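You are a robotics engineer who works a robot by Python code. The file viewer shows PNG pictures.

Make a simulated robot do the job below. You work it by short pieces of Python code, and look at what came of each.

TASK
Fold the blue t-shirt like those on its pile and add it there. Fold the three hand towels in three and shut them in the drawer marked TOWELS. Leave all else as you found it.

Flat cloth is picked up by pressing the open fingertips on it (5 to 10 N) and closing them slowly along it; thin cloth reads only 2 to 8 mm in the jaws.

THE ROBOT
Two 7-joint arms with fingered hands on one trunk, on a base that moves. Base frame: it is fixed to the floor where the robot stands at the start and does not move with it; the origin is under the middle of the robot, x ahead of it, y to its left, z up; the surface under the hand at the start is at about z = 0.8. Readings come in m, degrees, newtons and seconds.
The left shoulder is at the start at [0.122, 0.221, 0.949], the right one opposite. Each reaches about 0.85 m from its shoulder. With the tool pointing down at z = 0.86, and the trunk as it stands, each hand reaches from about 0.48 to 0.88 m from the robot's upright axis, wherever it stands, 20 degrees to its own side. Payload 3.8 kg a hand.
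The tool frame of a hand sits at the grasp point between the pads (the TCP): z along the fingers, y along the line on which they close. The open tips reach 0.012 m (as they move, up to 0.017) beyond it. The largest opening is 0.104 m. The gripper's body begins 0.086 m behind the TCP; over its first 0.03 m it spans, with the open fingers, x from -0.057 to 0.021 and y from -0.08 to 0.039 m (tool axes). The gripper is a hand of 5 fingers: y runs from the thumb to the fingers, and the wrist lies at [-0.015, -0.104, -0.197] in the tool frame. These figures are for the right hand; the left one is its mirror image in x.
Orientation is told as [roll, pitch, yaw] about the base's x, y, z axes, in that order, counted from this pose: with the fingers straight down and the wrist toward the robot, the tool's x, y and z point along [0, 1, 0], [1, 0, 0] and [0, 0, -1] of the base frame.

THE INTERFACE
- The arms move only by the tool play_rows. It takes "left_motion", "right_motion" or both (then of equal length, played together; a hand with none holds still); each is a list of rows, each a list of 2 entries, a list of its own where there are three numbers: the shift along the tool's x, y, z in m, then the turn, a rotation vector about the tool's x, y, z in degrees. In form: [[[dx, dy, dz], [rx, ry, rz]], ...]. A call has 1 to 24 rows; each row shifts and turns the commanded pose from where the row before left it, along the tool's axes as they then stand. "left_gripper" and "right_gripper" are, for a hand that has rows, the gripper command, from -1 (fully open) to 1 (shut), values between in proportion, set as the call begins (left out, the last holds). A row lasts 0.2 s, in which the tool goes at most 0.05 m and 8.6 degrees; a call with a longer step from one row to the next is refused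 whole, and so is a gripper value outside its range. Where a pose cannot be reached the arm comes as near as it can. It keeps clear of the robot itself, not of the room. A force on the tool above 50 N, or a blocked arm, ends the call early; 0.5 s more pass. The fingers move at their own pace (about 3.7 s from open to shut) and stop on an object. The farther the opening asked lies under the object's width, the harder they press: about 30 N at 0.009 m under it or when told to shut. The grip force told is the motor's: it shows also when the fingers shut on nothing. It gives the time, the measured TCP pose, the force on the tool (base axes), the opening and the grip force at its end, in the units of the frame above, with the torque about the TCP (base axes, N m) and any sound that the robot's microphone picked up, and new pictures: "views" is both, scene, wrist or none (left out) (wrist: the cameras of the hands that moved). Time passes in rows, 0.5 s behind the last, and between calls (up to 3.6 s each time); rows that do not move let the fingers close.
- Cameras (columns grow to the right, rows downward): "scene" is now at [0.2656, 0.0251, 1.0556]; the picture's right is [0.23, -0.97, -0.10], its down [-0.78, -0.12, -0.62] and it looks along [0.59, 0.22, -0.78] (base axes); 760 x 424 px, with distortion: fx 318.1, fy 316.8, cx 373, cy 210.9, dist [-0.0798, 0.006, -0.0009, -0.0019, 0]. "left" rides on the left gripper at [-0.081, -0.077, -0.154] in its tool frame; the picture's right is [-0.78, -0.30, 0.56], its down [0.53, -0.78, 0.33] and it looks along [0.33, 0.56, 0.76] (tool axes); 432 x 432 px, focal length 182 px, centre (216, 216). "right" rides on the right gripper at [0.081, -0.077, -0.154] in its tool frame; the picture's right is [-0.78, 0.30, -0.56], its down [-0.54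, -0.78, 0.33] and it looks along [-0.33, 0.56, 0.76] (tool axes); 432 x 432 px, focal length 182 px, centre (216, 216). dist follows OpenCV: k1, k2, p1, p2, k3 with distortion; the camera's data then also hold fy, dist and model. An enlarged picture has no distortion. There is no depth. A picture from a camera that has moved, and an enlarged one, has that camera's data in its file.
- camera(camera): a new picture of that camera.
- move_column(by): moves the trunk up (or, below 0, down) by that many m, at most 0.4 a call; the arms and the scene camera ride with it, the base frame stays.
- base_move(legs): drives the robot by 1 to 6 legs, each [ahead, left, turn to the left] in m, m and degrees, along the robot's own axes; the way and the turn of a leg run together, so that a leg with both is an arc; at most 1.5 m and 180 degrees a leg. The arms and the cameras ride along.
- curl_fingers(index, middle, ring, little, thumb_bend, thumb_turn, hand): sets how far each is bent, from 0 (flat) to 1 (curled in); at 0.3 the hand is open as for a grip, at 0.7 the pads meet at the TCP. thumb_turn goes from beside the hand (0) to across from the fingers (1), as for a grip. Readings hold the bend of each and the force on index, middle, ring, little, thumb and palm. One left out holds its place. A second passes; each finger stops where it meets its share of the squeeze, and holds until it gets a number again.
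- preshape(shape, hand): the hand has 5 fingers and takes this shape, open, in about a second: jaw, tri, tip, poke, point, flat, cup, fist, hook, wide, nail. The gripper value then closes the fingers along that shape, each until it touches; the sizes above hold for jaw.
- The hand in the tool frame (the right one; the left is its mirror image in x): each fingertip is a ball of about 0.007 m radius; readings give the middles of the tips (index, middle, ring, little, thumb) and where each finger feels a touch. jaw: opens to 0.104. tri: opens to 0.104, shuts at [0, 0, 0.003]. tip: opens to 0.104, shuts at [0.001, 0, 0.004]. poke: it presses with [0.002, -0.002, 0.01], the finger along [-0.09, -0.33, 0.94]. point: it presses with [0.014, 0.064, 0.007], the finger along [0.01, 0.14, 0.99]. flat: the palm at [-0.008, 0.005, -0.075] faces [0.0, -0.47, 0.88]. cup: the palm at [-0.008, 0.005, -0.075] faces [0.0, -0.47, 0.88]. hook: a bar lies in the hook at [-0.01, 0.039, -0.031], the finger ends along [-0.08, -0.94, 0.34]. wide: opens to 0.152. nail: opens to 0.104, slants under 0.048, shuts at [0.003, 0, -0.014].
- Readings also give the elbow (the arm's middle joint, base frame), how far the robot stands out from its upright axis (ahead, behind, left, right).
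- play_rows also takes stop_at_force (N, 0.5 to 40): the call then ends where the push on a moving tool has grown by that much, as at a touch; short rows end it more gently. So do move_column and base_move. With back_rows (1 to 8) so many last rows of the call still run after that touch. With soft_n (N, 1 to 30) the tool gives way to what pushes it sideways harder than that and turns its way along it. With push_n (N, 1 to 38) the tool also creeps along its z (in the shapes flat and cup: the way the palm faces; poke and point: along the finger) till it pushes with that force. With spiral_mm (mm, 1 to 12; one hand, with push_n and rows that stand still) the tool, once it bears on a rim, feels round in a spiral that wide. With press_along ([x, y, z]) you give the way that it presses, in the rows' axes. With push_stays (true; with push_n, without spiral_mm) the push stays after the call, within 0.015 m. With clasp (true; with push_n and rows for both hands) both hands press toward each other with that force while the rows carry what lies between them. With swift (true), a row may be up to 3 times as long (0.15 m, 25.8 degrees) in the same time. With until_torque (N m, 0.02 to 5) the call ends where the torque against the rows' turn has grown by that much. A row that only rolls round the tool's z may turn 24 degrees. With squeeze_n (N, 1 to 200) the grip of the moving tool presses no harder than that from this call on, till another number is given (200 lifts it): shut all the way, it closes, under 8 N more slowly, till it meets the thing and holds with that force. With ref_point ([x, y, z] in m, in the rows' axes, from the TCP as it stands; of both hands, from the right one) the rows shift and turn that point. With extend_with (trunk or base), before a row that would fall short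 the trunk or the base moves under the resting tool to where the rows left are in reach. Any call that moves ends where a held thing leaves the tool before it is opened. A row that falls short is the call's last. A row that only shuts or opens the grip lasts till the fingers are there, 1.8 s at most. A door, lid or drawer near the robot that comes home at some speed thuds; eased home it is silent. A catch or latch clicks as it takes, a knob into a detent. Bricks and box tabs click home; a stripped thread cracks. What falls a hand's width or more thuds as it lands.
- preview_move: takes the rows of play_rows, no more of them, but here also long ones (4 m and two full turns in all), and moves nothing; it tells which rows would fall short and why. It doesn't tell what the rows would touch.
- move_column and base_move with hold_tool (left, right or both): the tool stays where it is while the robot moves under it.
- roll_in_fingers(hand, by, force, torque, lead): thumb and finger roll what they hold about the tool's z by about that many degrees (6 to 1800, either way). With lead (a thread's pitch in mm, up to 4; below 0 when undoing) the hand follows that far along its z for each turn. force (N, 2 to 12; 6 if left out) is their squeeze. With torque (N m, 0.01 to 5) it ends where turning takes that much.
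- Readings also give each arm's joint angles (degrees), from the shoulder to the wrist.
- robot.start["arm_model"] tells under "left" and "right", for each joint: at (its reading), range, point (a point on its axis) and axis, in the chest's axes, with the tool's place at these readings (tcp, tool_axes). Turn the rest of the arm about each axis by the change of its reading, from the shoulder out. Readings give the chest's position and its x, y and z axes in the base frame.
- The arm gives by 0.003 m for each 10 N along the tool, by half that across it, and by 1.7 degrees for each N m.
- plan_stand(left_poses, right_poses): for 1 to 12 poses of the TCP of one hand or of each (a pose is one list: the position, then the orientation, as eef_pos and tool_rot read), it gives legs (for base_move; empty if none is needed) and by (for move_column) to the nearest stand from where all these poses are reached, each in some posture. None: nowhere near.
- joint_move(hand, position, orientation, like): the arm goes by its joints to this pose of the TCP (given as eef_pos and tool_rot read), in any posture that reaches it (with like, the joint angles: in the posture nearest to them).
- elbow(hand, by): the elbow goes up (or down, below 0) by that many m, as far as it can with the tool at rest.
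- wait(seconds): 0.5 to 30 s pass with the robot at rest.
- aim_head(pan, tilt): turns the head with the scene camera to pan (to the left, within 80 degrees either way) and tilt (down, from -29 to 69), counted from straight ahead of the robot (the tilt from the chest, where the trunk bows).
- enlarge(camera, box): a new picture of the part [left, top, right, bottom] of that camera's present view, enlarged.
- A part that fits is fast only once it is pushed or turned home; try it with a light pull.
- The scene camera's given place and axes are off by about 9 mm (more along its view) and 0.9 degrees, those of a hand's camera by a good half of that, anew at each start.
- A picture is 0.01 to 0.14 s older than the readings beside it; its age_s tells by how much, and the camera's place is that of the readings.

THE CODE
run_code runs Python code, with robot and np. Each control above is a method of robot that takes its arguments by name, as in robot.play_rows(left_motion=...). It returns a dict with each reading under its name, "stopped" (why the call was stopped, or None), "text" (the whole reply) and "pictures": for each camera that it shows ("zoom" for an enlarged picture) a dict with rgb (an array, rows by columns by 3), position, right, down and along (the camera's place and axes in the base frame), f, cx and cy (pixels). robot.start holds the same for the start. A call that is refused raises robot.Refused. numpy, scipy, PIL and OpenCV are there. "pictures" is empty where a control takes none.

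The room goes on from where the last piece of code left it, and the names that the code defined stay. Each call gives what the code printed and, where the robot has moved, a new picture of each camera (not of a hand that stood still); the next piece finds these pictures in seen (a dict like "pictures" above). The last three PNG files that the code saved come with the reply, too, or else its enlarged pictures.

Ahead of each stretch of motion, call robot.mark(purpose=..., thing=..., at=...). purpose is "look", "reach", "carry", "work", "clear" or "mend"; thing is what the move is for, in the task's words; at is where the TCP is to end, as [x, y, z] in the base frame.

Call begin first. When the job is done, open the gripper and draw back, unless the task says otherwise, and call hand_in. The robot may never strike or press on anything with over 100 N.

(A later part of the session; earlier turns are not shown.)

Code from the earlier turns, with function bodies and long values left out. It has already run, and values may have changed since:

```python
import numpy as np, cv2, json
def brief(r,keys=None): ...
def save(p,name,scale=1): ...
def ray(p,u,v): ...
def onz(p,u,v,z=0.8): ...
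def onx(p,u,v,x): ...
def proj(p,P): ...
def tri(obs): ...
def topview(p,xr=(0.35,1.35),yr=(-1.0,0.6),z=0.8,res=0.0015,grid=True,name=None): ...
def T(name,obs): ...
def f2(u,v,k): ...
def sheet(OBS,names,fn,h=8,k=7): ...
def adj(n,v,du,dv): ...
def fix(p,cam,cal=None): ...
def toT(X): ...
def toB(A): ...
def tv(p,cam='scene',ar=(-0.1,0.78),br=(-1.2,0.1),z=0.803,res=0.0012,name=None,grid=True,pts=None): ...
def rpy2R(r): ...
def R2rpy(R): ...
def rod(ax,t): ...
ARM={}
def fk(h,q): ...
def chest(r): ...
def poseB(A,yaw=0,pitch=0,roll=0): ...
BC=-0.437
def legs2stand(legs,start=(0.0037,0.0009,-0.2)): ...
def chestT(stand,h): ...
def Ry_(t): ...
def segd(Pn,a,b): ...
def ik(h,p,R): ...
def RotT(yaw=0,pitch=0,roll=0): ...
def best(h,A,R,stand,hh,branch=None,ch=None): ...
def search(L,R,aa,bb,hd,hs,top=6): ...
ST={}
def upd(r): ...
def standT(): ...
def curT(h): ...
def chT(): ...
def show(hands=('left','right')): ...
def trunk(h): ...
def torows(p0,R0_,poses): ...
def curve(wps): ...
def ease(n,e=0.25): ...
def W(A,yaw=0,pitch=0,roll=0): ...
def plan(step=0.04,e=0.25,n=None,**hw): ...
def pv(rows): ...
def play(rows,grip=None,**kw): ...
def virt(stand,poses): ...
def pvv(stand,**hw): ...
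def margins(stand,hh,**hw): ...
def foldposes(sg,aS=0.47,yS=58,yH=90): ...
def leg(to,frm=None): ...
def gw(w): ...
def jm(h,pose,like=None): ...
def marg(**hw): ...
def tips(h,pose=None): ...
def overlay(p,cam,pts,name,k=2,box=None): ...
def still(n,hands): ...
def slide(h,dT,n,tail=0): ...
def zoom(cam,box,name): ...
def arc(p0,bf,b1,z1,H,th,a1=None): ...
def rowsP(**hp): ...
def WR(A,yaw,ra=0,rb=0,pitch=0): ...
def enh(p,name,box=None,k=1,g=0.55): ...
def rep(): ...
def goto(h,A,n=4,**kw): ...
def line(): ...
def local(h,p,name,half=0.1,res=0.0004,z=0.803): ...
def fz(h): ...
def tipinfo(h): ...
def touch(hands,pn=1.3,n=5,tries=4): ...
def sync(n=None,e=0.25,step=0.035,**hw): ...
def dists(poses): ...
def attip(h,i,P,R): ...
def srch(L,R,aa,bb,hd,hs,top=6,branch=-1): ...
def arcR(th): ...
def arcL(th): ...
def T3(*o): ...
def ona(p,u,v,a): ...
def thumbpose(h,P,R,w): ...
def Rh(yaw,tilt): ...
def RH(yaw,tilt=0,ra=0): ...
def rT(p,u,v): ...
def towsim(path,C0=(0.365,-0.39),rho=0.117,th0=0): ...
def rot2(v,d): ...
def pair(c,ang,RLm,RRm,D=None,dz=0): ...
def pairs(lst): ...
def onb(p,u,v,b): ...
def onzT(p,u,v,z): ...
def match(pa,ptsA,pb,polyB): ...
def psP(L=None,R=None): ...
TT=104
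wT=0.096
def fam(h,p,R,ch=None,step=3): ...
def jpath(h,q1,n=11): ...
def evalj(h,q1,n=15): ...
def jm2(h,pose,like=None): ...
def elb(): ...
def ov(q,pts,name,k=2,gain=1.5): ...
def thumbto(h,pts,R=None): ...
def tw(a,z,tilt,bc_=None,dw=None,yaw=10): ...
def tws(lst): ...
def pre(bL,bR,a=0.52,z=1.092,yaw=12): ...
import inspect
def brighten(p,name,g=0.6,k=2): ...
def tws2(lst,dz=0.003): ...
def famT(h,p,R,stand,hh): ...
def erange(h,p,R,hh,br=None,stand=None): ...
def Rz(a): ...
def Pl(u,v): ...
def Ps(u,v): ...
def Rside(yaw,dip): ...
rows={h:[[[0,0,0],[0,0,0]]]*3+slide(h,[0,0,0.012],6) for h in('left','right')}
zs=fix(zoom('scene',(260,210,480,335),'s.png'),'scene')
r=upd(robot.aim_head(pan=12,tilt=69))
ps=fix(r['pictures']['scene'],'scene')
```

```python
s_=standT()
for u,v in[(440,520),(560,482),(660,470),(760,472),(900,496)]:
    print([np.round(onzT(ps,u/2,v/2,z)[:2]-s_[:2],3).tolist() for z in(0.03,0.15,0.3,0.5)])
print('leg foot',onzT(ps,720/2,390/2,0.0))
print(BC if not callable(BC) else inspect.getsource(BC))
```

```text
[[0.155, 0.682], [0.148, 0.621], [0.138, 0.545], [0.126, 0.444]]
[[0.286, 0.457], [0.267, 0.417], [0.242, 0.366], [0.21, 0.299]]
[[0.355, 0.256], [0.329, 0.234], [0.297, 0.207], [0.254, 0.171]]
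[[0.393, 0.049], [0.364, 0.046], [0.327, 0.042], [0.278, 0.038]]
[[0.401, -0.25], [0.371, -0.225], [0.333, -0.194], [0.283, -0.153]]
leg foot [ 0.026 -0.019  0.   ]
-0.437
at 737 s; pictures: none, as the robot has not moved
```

```python
Lg=thumbpose('left',(0.585,-0.082,1.12),RH(-5,TT),wT); Rg=thumbpose('right',(0.59,-0.262,1.12),RH(20,TT),wT)
Lc=(np.array([0.555,-0.08,1.19]),RH(-5,TT)); Rc_=(np.array([0.555,-0.262,1.19]),RH(20,TT))
for sb in(-0.24,-0.27,-0.30):
  for hd in(0,6,12):
    for hh in(0.02,0.05):
      o=[best(h,p,R,(-0.26,sb,hd),hh,branch=-1) for h,(p,R) in(('left',Lg),('left',Lc),('right',Rg),('right',Rc_))]
      print(sb,hd,hh,[(round(float(b[0])),round(float(b[2]),3)) for b in o], [None if b[1] is None else np.round(b[1][1],2).tolist() for b in o[::2]])
```

```text
-0.24 0 0.02 [(31, 0.56), (35, 0.548), (13, 0.591), (21, 0.575)] [[0.12, 0.1, 0.96], [0.14, -0.5, 0.97]]
-0.24 0 0.05 [(26, 0.573), (31, 0.56), (8, 0.604), (15, 0.586)] [[0.11, 0.08, 0.97], [0.11, -0.39, 0.94]]
-0.24 6 0.02 [(25, 0.585), (31, 0.572), (20, 0.567), (28, 0.55)] [[0.11, 0.07, 0.95], [0.16, -0.51, 0.95]]
-0.24 6 0.05 [(18, 0.598), (24, 0.584), (14, 0.58), (22, 0.562)] [[0.09, 0.05, 0.99], [0.14, -0.5, 0.99]]
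-0.24 12 0.02 [(10, 0.61), (22, 0.597), (26, 0.544), (32, 0.527)] [[0.09, 0.02, 0.95], [0.17, -0.53, 0.95]]
-0.24 12 0.05 [(-2, 0.622), (11, 0.609), (20, 0.556), (28, 0.538)] [[0.08, -0.02, 1.01], [0.15, -0.52, 0.97]]
-0.27 0 0.02 [(28, 0.56), (32, 0.547), (14, 0.598), (23, 0.582)] [[0.11, 0.08, 0.96], [0.14, -0.5, 0.97]]
-0.27 0 0.05 [(22, 0.573), (27, 0.559), (5, 0.611), (16, 0.594)] [[0.1, 0.06, 0.97], [0.13, -0.48, 1.01]]
-0.27 6 0.02 [(22, 0.583), (27, 0.571), (22, 0.574), (30, 0.557)] [[0.1, 0.06, 0.96], [0.16, -0.52, 0.95]]
-0.27 6 0.05 [(15, 0.596), (21, 0.583), (16, 0.586), (24, 0.569)] [[0.09, 0.04, 0.99], [0.15, -0.51, 0.99]]
-0.27 12 0.02 [(11, 0.608), (19, 0.595), (28, 0.55), (34, 0.533)] [[0.09, 0.02, 0.98], [0.17, -0.54, 0.95]]
-0.27 12 0.05 [(-1, 0.621), (11, 0.607), (22, 0.563), (30, 0.545)] [[0.08, -0.02, 1.01], [0.16, -0.53, 0.97]]
-0.3 0 0.02 [(24, 0.56), (29, 0.548), (13, 0.607), (23, 0.591)] [[0.11, 0.06, 0.94], [0.14, -0.5, 0.98]]
-0.3 0 0.05 [(18, 0.573), (23, 0.56), (1, 0.619), (16, 0.602)] [[0.09, 0.05, 0.98], [0.11, -0.43, 0.99]]
-0.3 6 0.02 [(18, 0.583), (23, 0.571), (24, 0.582), (31, 0.566)] [[0.1, 0.04, 0.96], [0.16, -0.53, 0.96]]
-0.3 6 0.05 [(13, 0.596), (16, 0.583), (16, 0.594), (25, 0.577)] [[0.09, -0.08, 0.93], [0.15, -0.51, 0.99]]
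-0.3 12 0.02 [(8, 0.608), (14, 0.595), (30, 0.557), (36, 0.541)] [[0.09, -0.07, 0.93], [0.18, -0.55, 0.96]]
-0.3 12 0.05 [(-1, 0.621), (8, 0.607), (24, 0.57), (32, 0.553)] [[0.08, -0.07, 1.04], [0.16, -0.53, 0.97]]
at 737 s; pictures: none, as the robot has not moved
```

```python
G1=(-0.26,-0.27,3)
RLg=RH(-8,TT); RRg=RH(16,TT)
Lp=thumbpose('left',(0.495,-0.082,1.10+0.21),RLg,wT); Rp=thumbpose('right',(0.495,-0.262,1.10+0.21),RRg,wT)
Lv,Rv=virt(G1,[Lp,Rp]); print(Lv[0],Rv[0])
pL,RL_=curT('left'); pR,RR_=curT('right')
L=[(pL+[0.005,0.002,0.06],RH(-10,16)),(np.array([0.11,-0.075,1.14]),RH(-11,55)),Lv]
Rr=[(pR+[0.005,0.004,0.06],RH(10,16)),(np.array([0.11,-0.265,1.14]),RH(11,55)),Rv]
print(erange('left',*Lv,0.25,-1),erange('right',*Rv,0.25,-1))
rows,poses=sync(step=0.038,left=L,right=Rr); print(len(rows['left']))
t=pv(rows)['text']; print(t[:100])
if t.startswith('every row'):
    robot.mark(purpose='reach',thing='green hand towel',at=list(toB(np.array([0.48,-0.265,1.153]))))
    r=upd(robot.aim_head(pan=0,tilt=20))
    r=play(rows); show()
    zg=fix(zoom('scene',(270,280,470,400),'s.png'),'scene'); brighten(zg,'s.png',0.8,1.5)
    r=upd(robot.move_column(by=-0.21)); show(); print(elb())
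```

```text
[ 0.2053 -0.0427  1.3632] [ 0.1957 -0.229   1.3632]
(0.567, 'low', [-0.26, 0.01, 1.1], 'fwd', [-0.25, 0.11, 1.32], 'best m', 17) (0.574, 'low', [-0.26, -0.38, 1.11], 'fwd', [-0.23, -0.47, 1.25], 'best m', 26)
15
every row is in reach
left fingertips at the last pose, as now bent (base frame): [[0.594, 0.191, 1.
stopped: None | t 742.7 | stand [-0.543 -0.193 -0.1  ] trunk [-0.312, 0.145]
left: p [ 0.207  -0.0429  1.3629] rpy [-179.   -76.4  167.6] F [ 2.8 -0.2  1.5] w 0.0959 grip 0.0 ff [0.0, 0.0, 0.0, 0.1, 0.0, 0.1] elbow [-0.26  0.11  1.14] q [68, 21, -43, 60, -117, -35, 160]
right: p [ 0.1946 -0.2296  1.3638] rpy [-179.9  -75.9 -167.3] F [-1.3 -1.3 -0.7] w 0.0931 grip 0.1 ff [0.0, 0.0, 0.0, 0.0, 0.0, 0.1] elbow [-0.24 -0.45  1.16] q [73, 11, -55, 57, -103, -42, 146]
stopped: None | t 745.8 | stand [-0.543 -0.193 -0.1  ] trunk [-0.102, 0.355]
left: p [ 0.2052 -0.0416  1.1554] rpy [-179.2  -76.1  168.1] F [ 2.8 -0.4  1.5] w 0.0959 grip 0.1 ff [0.0, 0.1, 0.1, 0.0, 0.1, 0.0] elbow [-0.21  0.16  0.88] q [74, 31, -39, 87, -94, -31, 134]
right: p [ 0.1925 -0.2298  1.1567] rpy [-179.6  -76.  -167.5] F [-1.2 -1.  -0.6] w 0.0931 grip 0.1 ff [0.0, 0.0, 0.0, 0.0, 0.0, 0.0] elbow [-0.19 -0.48  0.87] q [77, 16, -44, 84, -92, -34, 121]
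{'left': array([-0.215,  0.157,  0.876]), 'right': array([-0.193, -0.477,  0.871])}
at 746 s; pictures: scene, right, left, s.png
```

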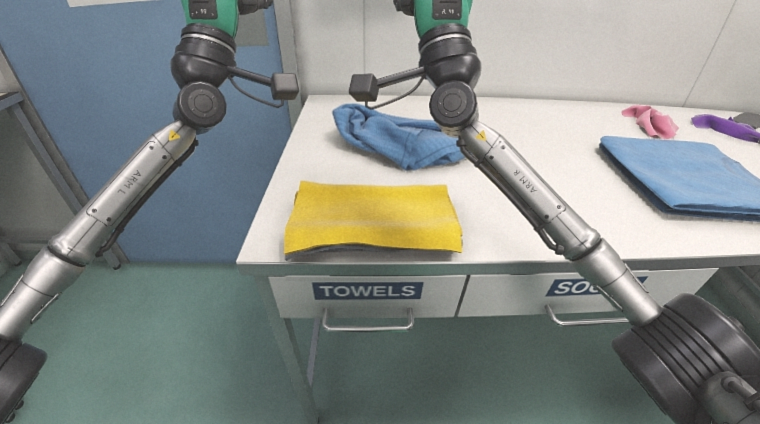

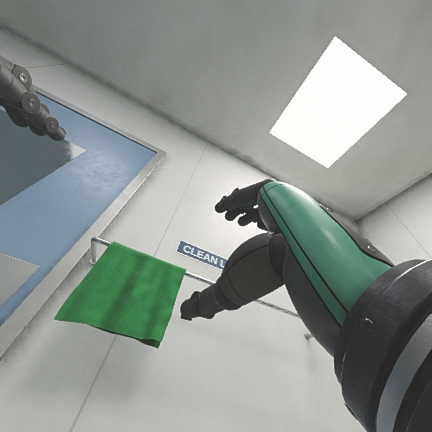

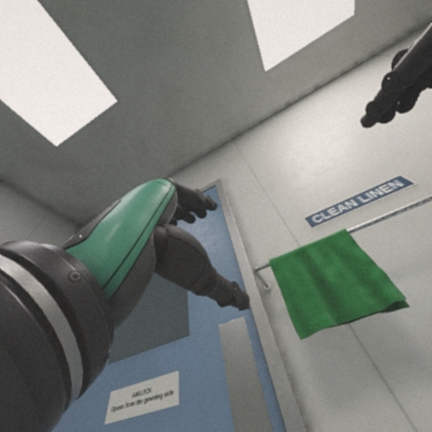

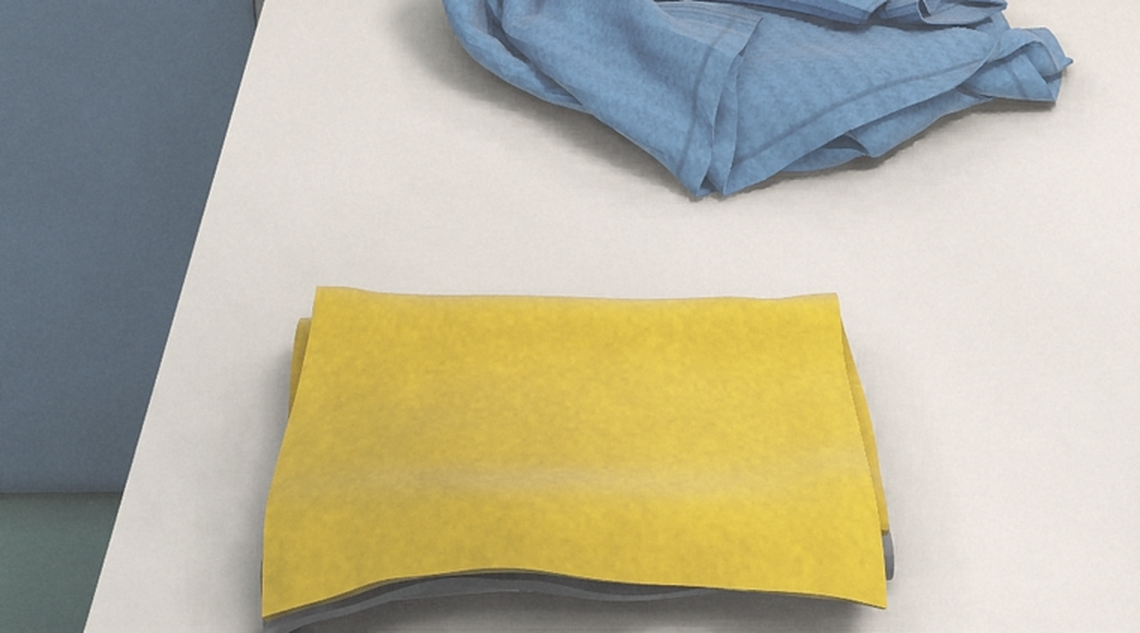

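```python
r=upd(robot.elbow(hand='right',by=0.135)); r=upd(robot.elbow(hand='left',by=0.125)); show(); e=elb(); print(e)
if min(e['left'][2],e['right'][2])>0.975:
    t0=ST['time_s']; r=upd(robot.base_move(legs=[leg(G1)])); print('drive s',ST['time_s']-t0); show(); print(elb())
    r=upd(robot.aim_head(pan=6,tilt=-12))
```

```text
stopped: None | t 749.1 | stand [-0.543 -0.193 -0.1  ] trunk [-0.102, 0.355]
left: p [ 0.2075 -0.0418  1.1528] rpy [-179.5  -76.1  168.2] F [ 2.9 -0.3  1.7] w 0.0959 grip 0.1 ff [0.1, 0.0, 0.0, 0.0, 0.0, 0.1] elbow [-0.21  0.21  1.  ] q [107, 44, -87, 87, -68, -56, 141]
right: p [ 0.1946 -0.2293  1.1533] rpy [-179.1  -75.9 -168.2] F [-1.4 -1.2 -0.7] w 0.0931 grip 0.0 ff [0.0, 0.0, 0.0, 0.0, 0.0, 0.0] elbow [-0.18 -0.53  1.  ] q [109, 29, -90, 84, -62, -62, 131]
{'left': array([-0.213,  0.207,  0.998]), 'right': array([-0.177, -0.531,  1.005])}
drive s 3.3999999999999773
stopped: None | t 752.5 | stand [-0.266 -0.269  2.9  ] trunk [-0.102, 0.354]
left: p [ 0.4755 -0.0751  1.1528] rpy [-179.7  -76.1  171.7] F [ 3.  -0.1  1.7] w 0.0959 grip 0.1 ff [0.0, 0.0, 0.0, 0.1, 0.0, 0.1] elbow [0.04 0.15 1.  ] q [107, 44, -87, 87, -68, -56, 141]
right: p [ 0.4735 -0.263   1.1543] rpy [-179.   -75.9 -164.9] F [-1.4 -1.6 -0.7] w 0.0931 grip 0.1 ff [0.0, 0.0, 0.0, 0.0, 0.0, 0.1] elbow [ 0.12 -0.59  1.  ] q [109, 29, -90, 84, -62, -62, 131]
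{'left': array([0.042, 0.15 , 0.998]), 'right': array([ 0.12 , -0.587,  1.005])}
at 754 s; pictures: scene, right, left
```

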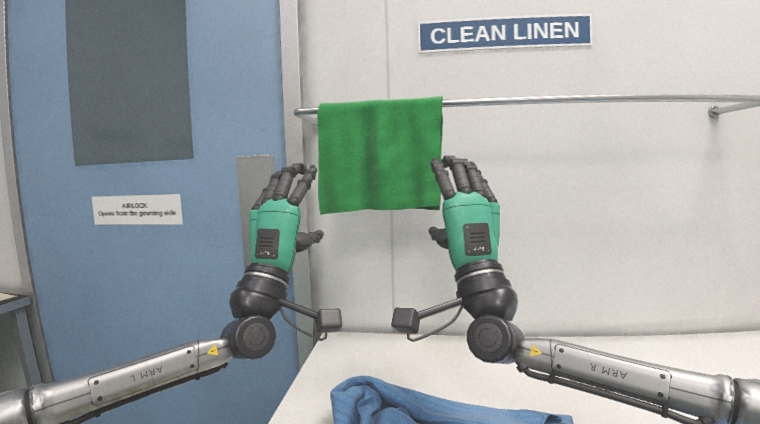

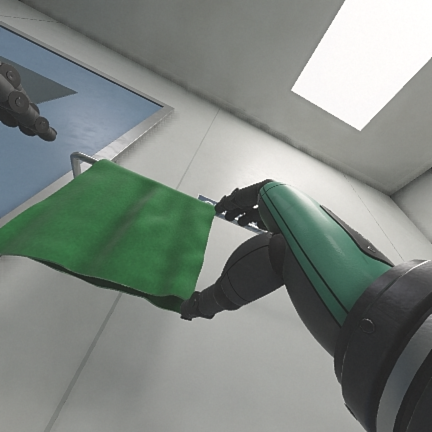

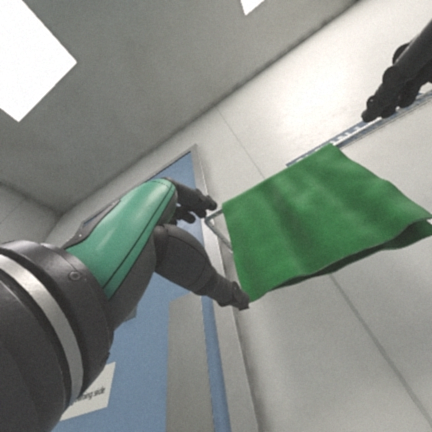

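```python
yl=fix(zoom('left',(225,170,432,330),'l.png'),'left'); yr=fix(zoom('right',(0,180,200,350),'r.png'),'right'); ys=fix(zoom('scene',(295,160,465,240),'s.png'),'scene')
brighten(yl,'l.png',0.55,2.5); brighten(yr,'r.png',0.55,2.5); brighten(ys,'s.png',0.8,1.5)
```

```text
at 754 s; pictures: l.png, r.png, s.png
```

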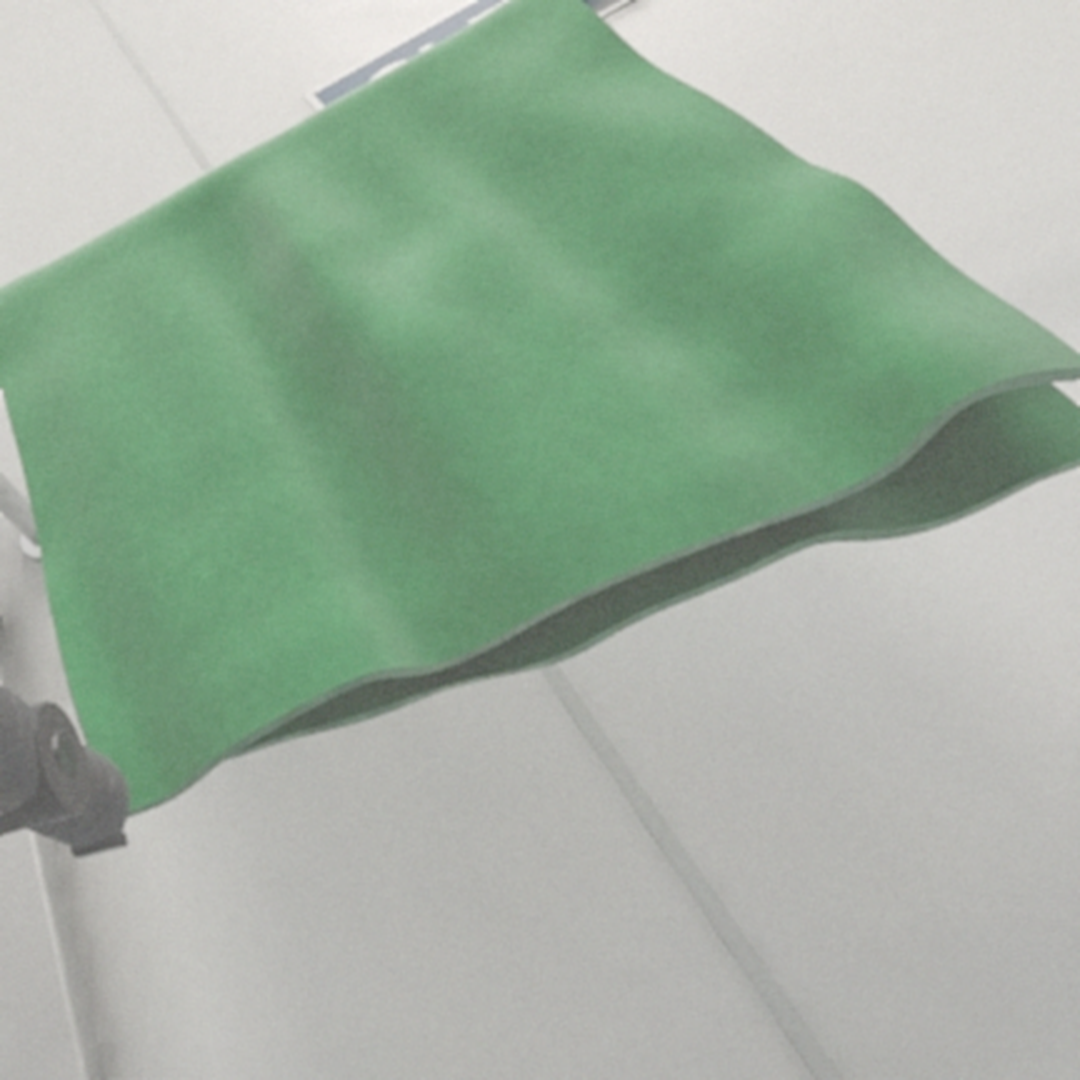

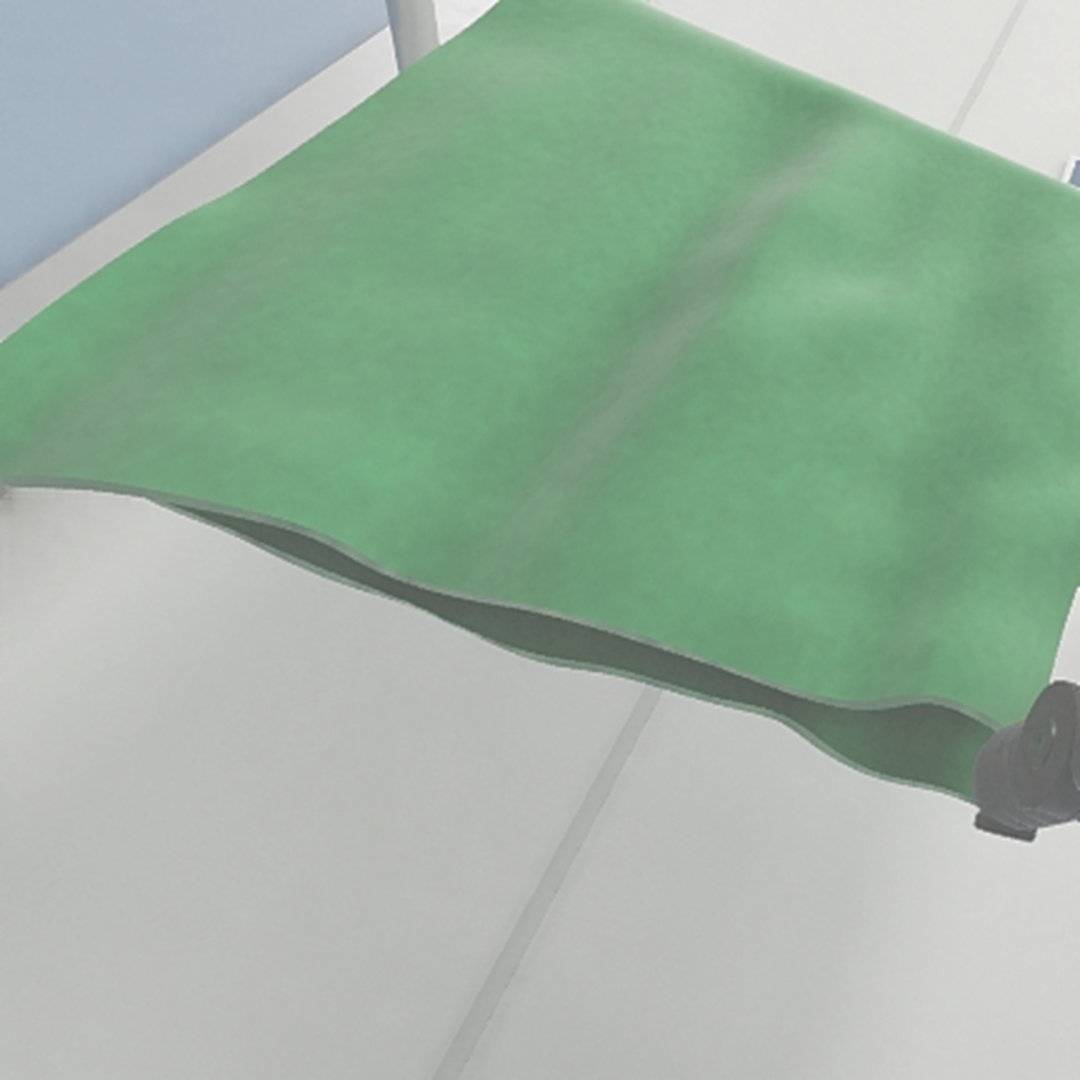

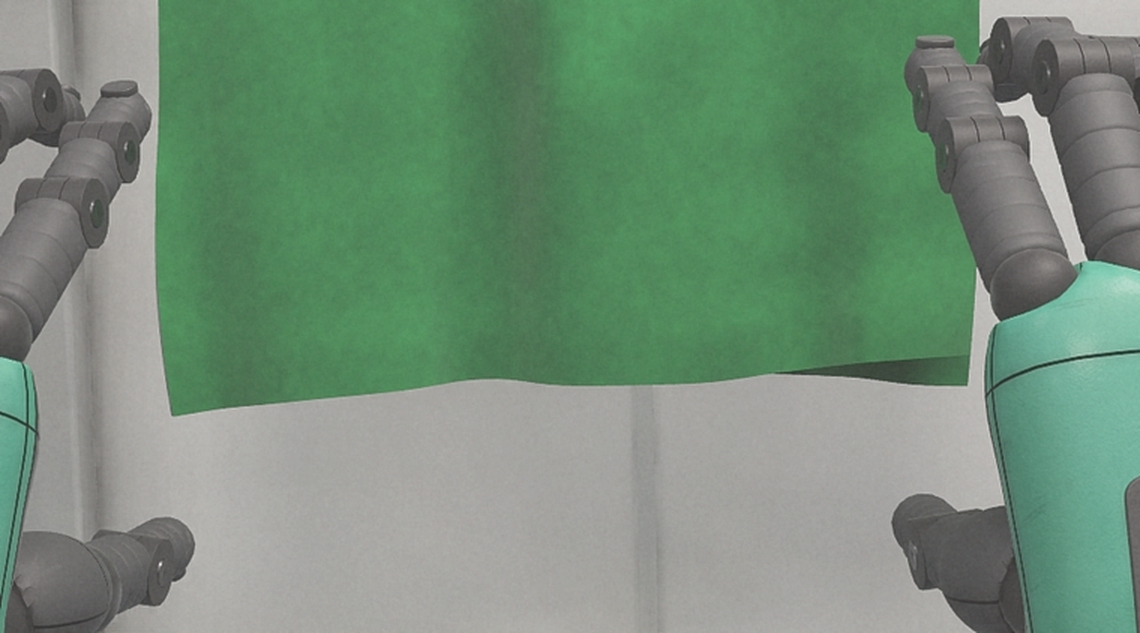

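```python
S=np.array([(172,416),(230,408),(320,399),(420,388),(490,379),(560,385),(660,385),(740,378),(800,370),(880,362),(968,354)])/1.5
SB=np.array([(760,375),(800,374),(860,378),(920,384),(967,386)])/1.5
print('front L'); match(yl,np.array([(135,810),(230,752),(360,680),(600,590),(800,508),(890,465),(960,408),(1010,382),(1075,374)])/2.5,ys,S)
print('front R'); match(yr,np.array([(5,480),(150,492),(320,537),(600,622),(800,692),(860,706),(920,701),(960,708),(998,727)])/2.5,ys,S)
print('back L'); match(yl,np.array([(830,540),(900,533),(980,505),(1075,462)])/2.5,ys,SB)
print('back R'); match(yr,np.array([(800,730),(860,768),(920,785),(972,800)])/2.5,ys,SB)
print('corners',ona(ys,172/1.5,416/1.5,0.575),ona(ys,968/1.5,354/1.5,0.57))
print('thumbs seen',ona(ys,168/1.5,543/1.5,0.49),ona(ys,920/1.5,521/1.5,0.49),tips('left')[4],tips('right')[4])
```

```text
front L
[ 54. 324.] [129. 275.] (array([ 0.5688, -0.0616,  1.1193]), [0.0001, 0.0001])
[ 92.  300.8] [188. 268.] (array([ 0.5655, -0.0889,  1.1224]), [0.0001, 0.0001])
[144. 272.] [263. 260.] (array([ 0.5629, -0.1226,  1.1258]), [0.0002, 0.0002])
[240. 236.] [390. 257.] (array([ 0.5671, -0.176 ,  1.1263]), [0.0001, 0.0001])
[320.  203.2] [489. 252.] (array([ 0.5691, -0.2173,  1.1275]), [0.0001, 0.0001])
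[356. 186.] [533. 247.] (array([ 0.5705, -0.2358,  1.1295]), [0.0, 0.0])
[384.  163.2] [567. 243.] (array([ 0.5632, -0.2494,  1.1316]), [0.0001, 0.0001])
[404.  152.8] [589. 241.] (array([ 0.5626, -0.2586,  1.1324]), [0.0, 0.0])
[430.  149.6] [621. 238.] (array([ 0.5709, -0.2718,  1.1326]), [0.0001, 0.0001])
front R
[  2. 192.] [129. 275.] (array([ 0.5657, -0.0627,  1.1197]), [0.0001, 0.0001])
[ 60.  196.8] [183. 269.] (array([ 0.5584, -0.0886,  1.123 ]), [0.0001, 0.0001])
[128.  214.8] [252. 262.] (array([ 0.5616, -0.1178,  1.1255]), [0.0, 0.0])
[240.  248.8] [384. 257.] (array([ 0.5642, -0.1741,  1.1268]), [0.0002, 0.0002])
[320.  276.8] [493. 252.] (array([ 0.5705, -0.2193,  1.1275]), [0.0002, 0.0002])
[344.  282.4] [528. 247.] (array([ 0.5723, -0.2336,  1.1291]), [0.0001, 0.0001])
[368.  280.4] [558. 244.] (array([ 0.5641, -0.2458,  1.1311]), [0.0, 0.0])
[384.  283.2] [580. 242.] (array([ 0.5632, -0.255 ,  1.132 ]), [0.0001, 0.0001])
[399.2 290.8] [606. 240.] (array([ 0.5682, -0.2658,  1.1324]), [0.0001, 0.0001])
back L
[332. 216.] [507. 250.] (array([ 0.588 , -0.224 ,  1.1266]), [0.0003, 0.0003])
[360.  213.2] [538. 250.] (array([ 0.5954, -0.2377,  1.1256]), [0.0001, 0.0001])
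[392. 202.] [572. 252.] (array([ 0.5939, -0.252 ,  1.1246]), [0.0001, 0.0001])
[430.  184.8] [608. 256.] (array([ 0.5878, -0.2674,  1.1236]), [0.0001, 0.0001])
back R
[320. 292.] [507. 250.] (array([ 0.5903, -0.2234,  1.1261]), [0.0008, 0.0008])
[344.  307.2] [543. 250.] (array([ 0.5999, -0.2399,  1.1249]), [0.0, 0.0])
[368. 314.] [578. 252.] (array([ 0.5962, -0.2551,  1.124 ]), [0.0001, 0.0001])
[388.8 320. ] [610. 256.] (array([ 0.5924, -0.2683,  1.1229]), [0.0, 0.0])
corners [ 0.575  -0.0532  1.1177] [ 0.57   -0.2817  1.1335]
thumbs seen [ 0.49   -0.0773  1.0961] [ 0.49   -0.2646  1.1013] [ 0.4923 -0.0774  1.0983] [ 0.4891 -0.2591  1.0995]
at 754 s; pictures: none, as the robot has not moved
```

```python
def track(h,poses,q0=None):
    "follow the posture nearest to the present one; returns min margin, lowest elbow, last q"
    c,Rc=chT(); q0=np.array(ST[h+'_joint angles']) if q0 is None else q0; rng=ARM[h]['rng']; out=[]
    for p,R in poses:
        q,E,W_,d=ik(h,Rc.T@(np.array(p)-c),Rc.T@R)
        if q is None: return 'unreachable',d
        i=np.argmin((((q-q0+180)%360-180)**2).sum(1)); q0=q0+((q[i]-q0+180)%360-180)
        out.append((np.minimum(q0-rng[:,0],rng[:,1]-q0).min(),(E[i]@Rc.T+c)[2],d,q0.copy()))
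    j=int(np.argmin([o[0] for o in out]))
    return dict(margin=round(float(out[j][0])),q=out[j][3].round().astype(int).tolist(),elbow_low=round(float(min(o[1] for o in out)),3),dmax=round(float(max(o[2] for o in out)),3))
for R_ in(RH(16,TT),RH(18,102,-6),RH(16,100,-8)):
    Rr=thumbto('right',[(0.545,-0.255,1.103),(0.578,-0.255,1.114),(0.577,-0.256,1.128),(0.572,-0.257,1.141),(0.558,-0.258,1.151),(0.540,-0.259,1.157)],R_)
    rows,poses=sync(n=18,right=Rr); print(track('right',poses['right']))
for R_ in(RH(-8,TT),RH(-12,102,6),RH(-10,100,8)):
    L=thumbto('left',[(0.545,-0.085,1.1),(0.566,-0.085,1.108),(0.563,-0.085,1.125),(0.53,-0.08,1.155)],R_)
    rows,poses=sync(n=18,left=L); print(track('left',poses['left']))
```

```text
{'margin': 22, 'q': [111, 13, -91, 50, -70, -54, 150], 'elbow_low': 1.006, 'dmax': 0.588}
{'margin': 22, 'q': [113, 16, -91, 52, -72, -46, 150], 'elbow_low': 1.006, 'dmax': 0.584}
{'margin': 28, 'q': [114, 16, -91, 54, -69, -44, 144], 'elbow_low': 1.007, 'dmax': 0.58}
{'margin': 18, 'q': [108, 29, -86, 60, -76, -52, 154], 'elbow_low': 0.994, 'dmax': 0.566}
{'margin': 11, 'q': [110, 31, -87, 60, -84, -45, 161], 'elbow_low': 0.995, 'dmax': 0.567}
{'margin': 17, 'q': [110, 32, -87, 62, -81, -42, 155], 'elbow_low': 0.995, 'dmax': 0.562}
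at 754 s; pictures: none, as the robot has not moved
```

```python
RRg=RH(16,103)
Rr=thumbto('right',[(0.545,-0.255,1.104),(0.577,-0.255,1.114),(0.578,-0.256,1.128),(0.573,-0.257,1.142),(0.558,-0.258,1.152),(0.540,-0.259,1.158)],RRg)
rows,poses=sync(n=19,right=Rr)
t=pv(rows)['text']; print(t[:100])
if t.startswith('every row'):
    robot.mark(purpose='reach',thing='green hand towel',at=list(toB(Rr[-1][0])))
    r=play(rows); show(('right',)); print(np.round(tips('right')[[0,1,4]],3))
    yr2=fix(zoom('right',(120,220,260,360),'r.png'),'right'); brighten(yr2,'r.png',0.55)
    ys=fix(zoom('scene',(330,150,490,240),'s.png'),'scene'); brighten(ys,'s.png',0.7,1.5)
```

```text
every row is in reach
right fingertips at the last pose, as now bent (base frame): [[0.946, 0.037, 1
stopped: None | t 757.9 | stand [-0.266 -0.269  2.9  ] trunk [-0.102, 0.354]
right: p [ 0.5268 -0.2626  1.2125] rpy [ 179.3  -76.9 -163.2] F [-1.2 -1.3 -0.6] w 0.0931 grip 0.1 ff [0.0, 0.1, 0.0, 0.0, 0.0, 0.1] elbow [ 0.13 -0.55  1.03] q [114, 21, -87, 66, -61, -52, 137]
[[ 0.517 -0.26   1.266]
 [ 0.521 -0.275  1.267]
 [ 0.541 -0.259  1.158]]
at 758 s; pictures: scene, right, r.png, s.png
```

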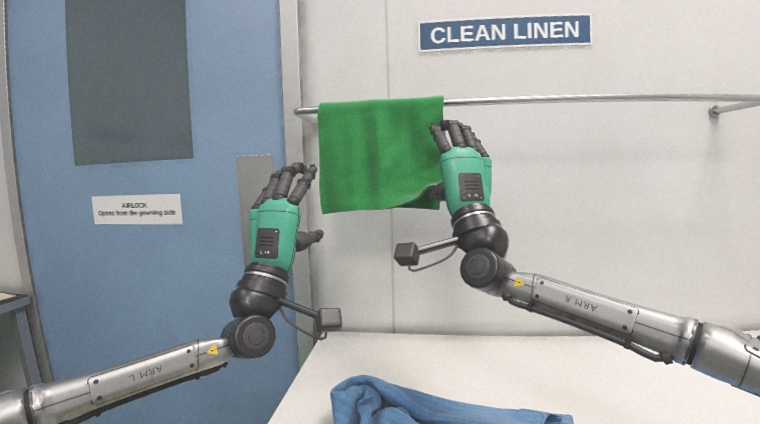

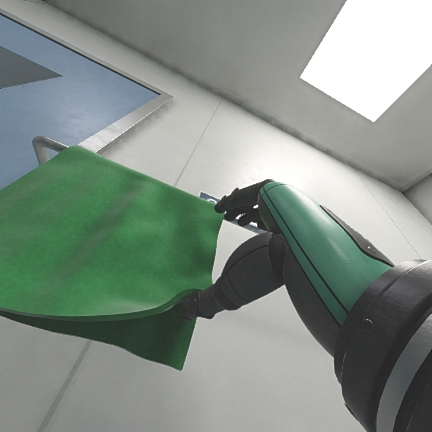

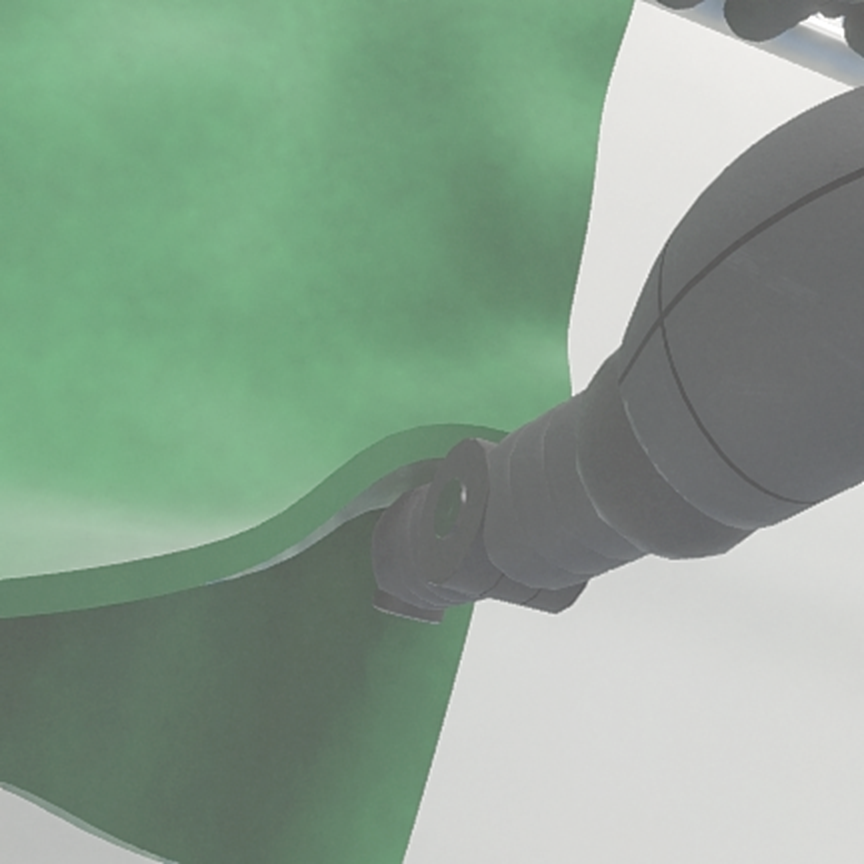

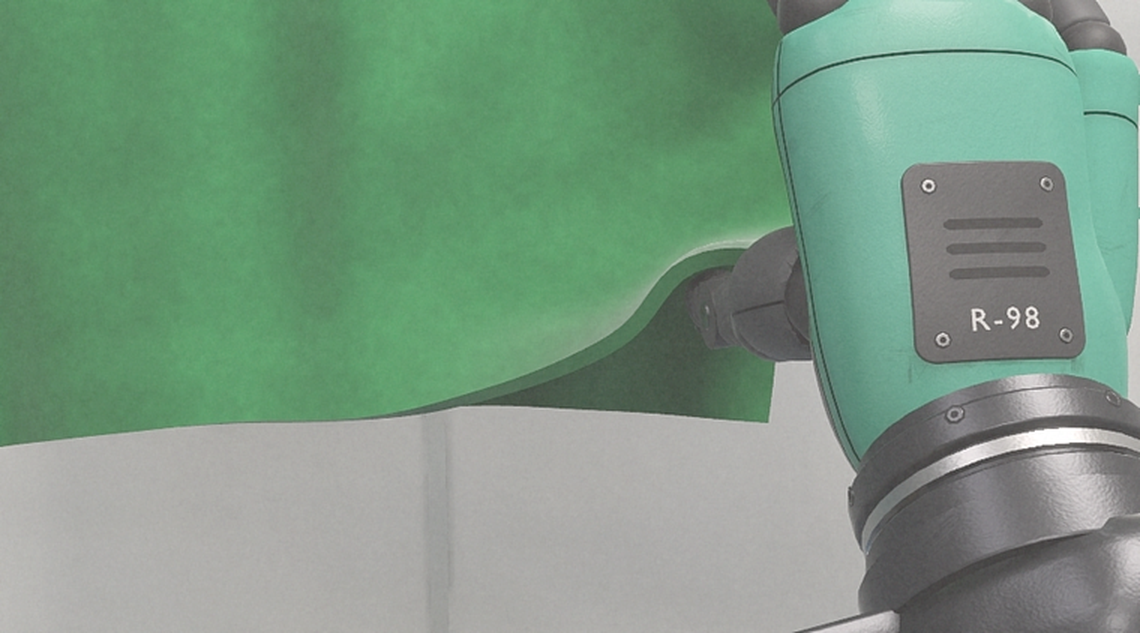

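```python
d=np.array([0.542,-0.259,1.185])-curT('right')[0]
rows={'right':slide('right',d,16,3)}
robot.mark(purpose='reach',thing='green hand towel',at=list(toB(curT('right')[0]+d)))
r=play(rows,grip={'right':1},squeeze_n=18); show(('right',)); print(ST['right_bend'])
yr2=fix(zoom('right',(120,200,260,340),'r.png'),'right'); brighten(yr2,'r.png',0.55)
```

```text
stopped: None | t 762.0 | stand [-0.266 -0.269  2.9  ] trunk [-0.102, 0.354]
right: p [ 0.5426 -0.2596  1.1846] rpy [ 179.5  -76.9 -163.3] F [-1.1 -1.4 -0.5] w 0.0 grip 17.5 ff [0.0, 0.0, 0.2, 0.1, 0.1, 0.1] elbow [ 0.13 -0.53  1.02] q [112, 18, -90, 60, -65, -53, 143]
[0.69, 0.71, 0.72, 0.72, 0.7, 1.0]
at 762 s; pictures: scene, right, r.png
```

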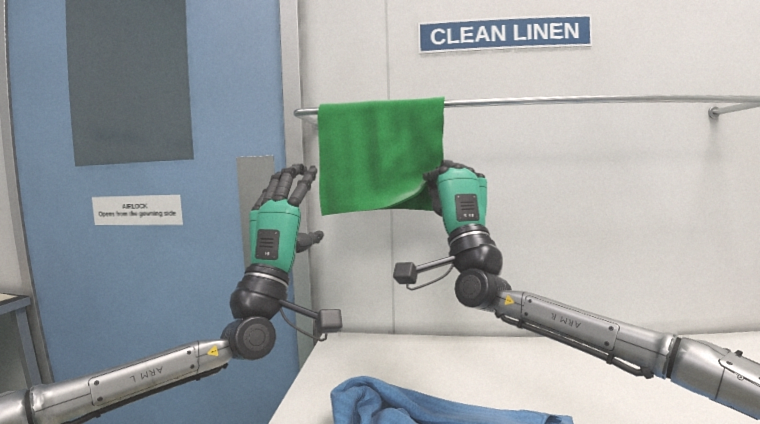

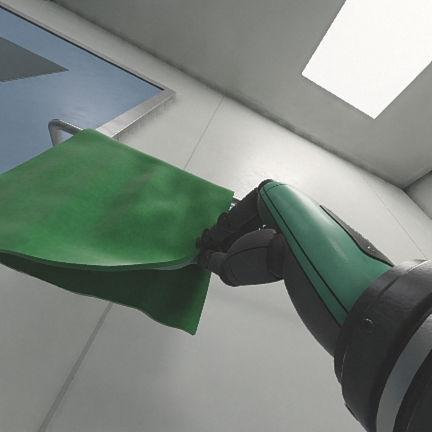

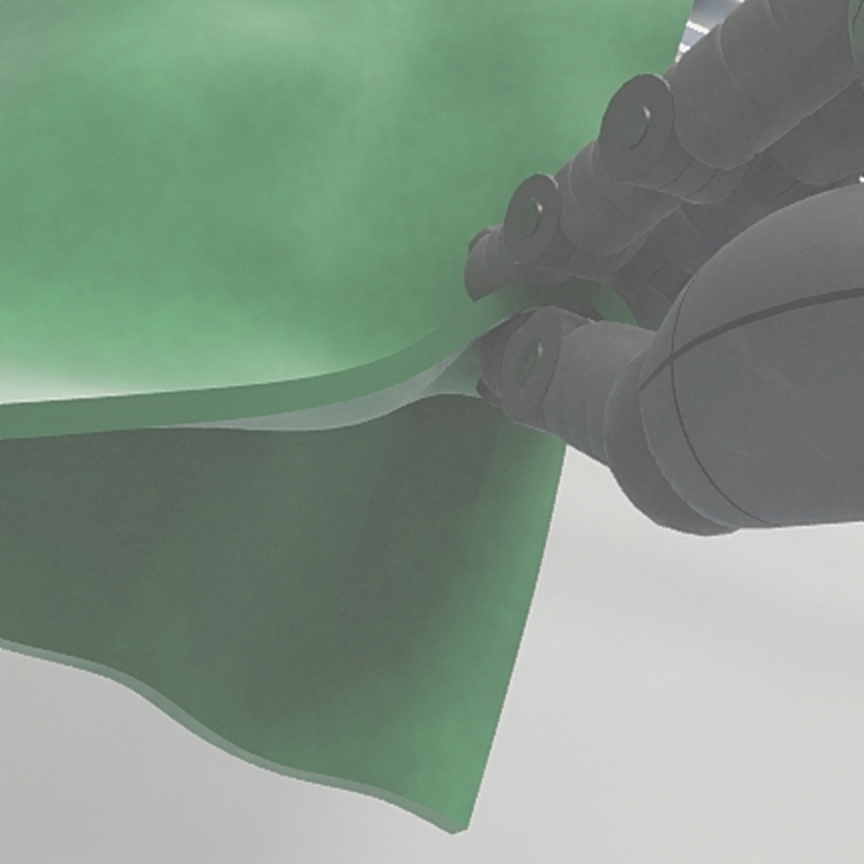

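```python
RLg=RH(-8,103)
Rr=[(np.array([0.492,-0.260,1.184]),RH(16,101))]
L=thumbto('left',[(0.512,-0.085,1.094)],RLg)
rows,poses=sync(step=0.012,right=Rr,left=L); print(track('right',poses['right']),track('left',poses['left']))
robot.mark(purpose='work',thing='green hand towel',at=list(toB(Rr[-1][0])))
r=play(rows); show()
yl=fix(zoom('left',(200,180,400,360),'l.png'),'left'); yr=fix(zoom('right',(0,170,200,370),'r.png'),'right'); ys=fix(zoom('scene',(295,160,465,240),'s.png'),'scene')
brighten(yl,'l.png',0.55,2.5); brighten(yr,'r.png',0.55,2.5); brighten(ys,'s.png',0.7,1.5)
```

```text
{'margin': 31, 'q': [113, 19, -90, 63, -63, -54, 141], 'elbow_low': 1.023, 'dmax': 0.56} {'margin': 30, 'q': [106, 40, -86, 81, -69, -55, 142], 'elbow_low': 0.994, 'dmax': 0.51}
stopped: None | t 763.8 | stand [-0.266 -0.269  2.9  ] trunk [-0.102, 0.354]
left: p [ 0.4962 -0.083   1.1486] rpy [-178.9  -76.7  170.9] F [ 2.8 -0.1  1.6] w 0.0959 grip 0.1 ff [0.0, 0.0, 0.1, 0.1, 0.0, 0.1] elbow [0.06 0.13 1.  ] q [106, 40, -87, 81, -69, -55, 143]
right: p [ 0.4919 -0.2598  1.1846] rpy [-178.1  -79.1 -166.1] F [-1.  -0.9 -0.7] w 0.0 grip 17.9 ff [0.0, 0.0, 0.0, 0.0, 0.1, 0.1] elbow [ 0.12 -0.58  1.02] q [112, 27, -88, 80, -56, -56, 128]
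at 764 s; pictures: scene, right, left, l.png, r.png, s.png
```

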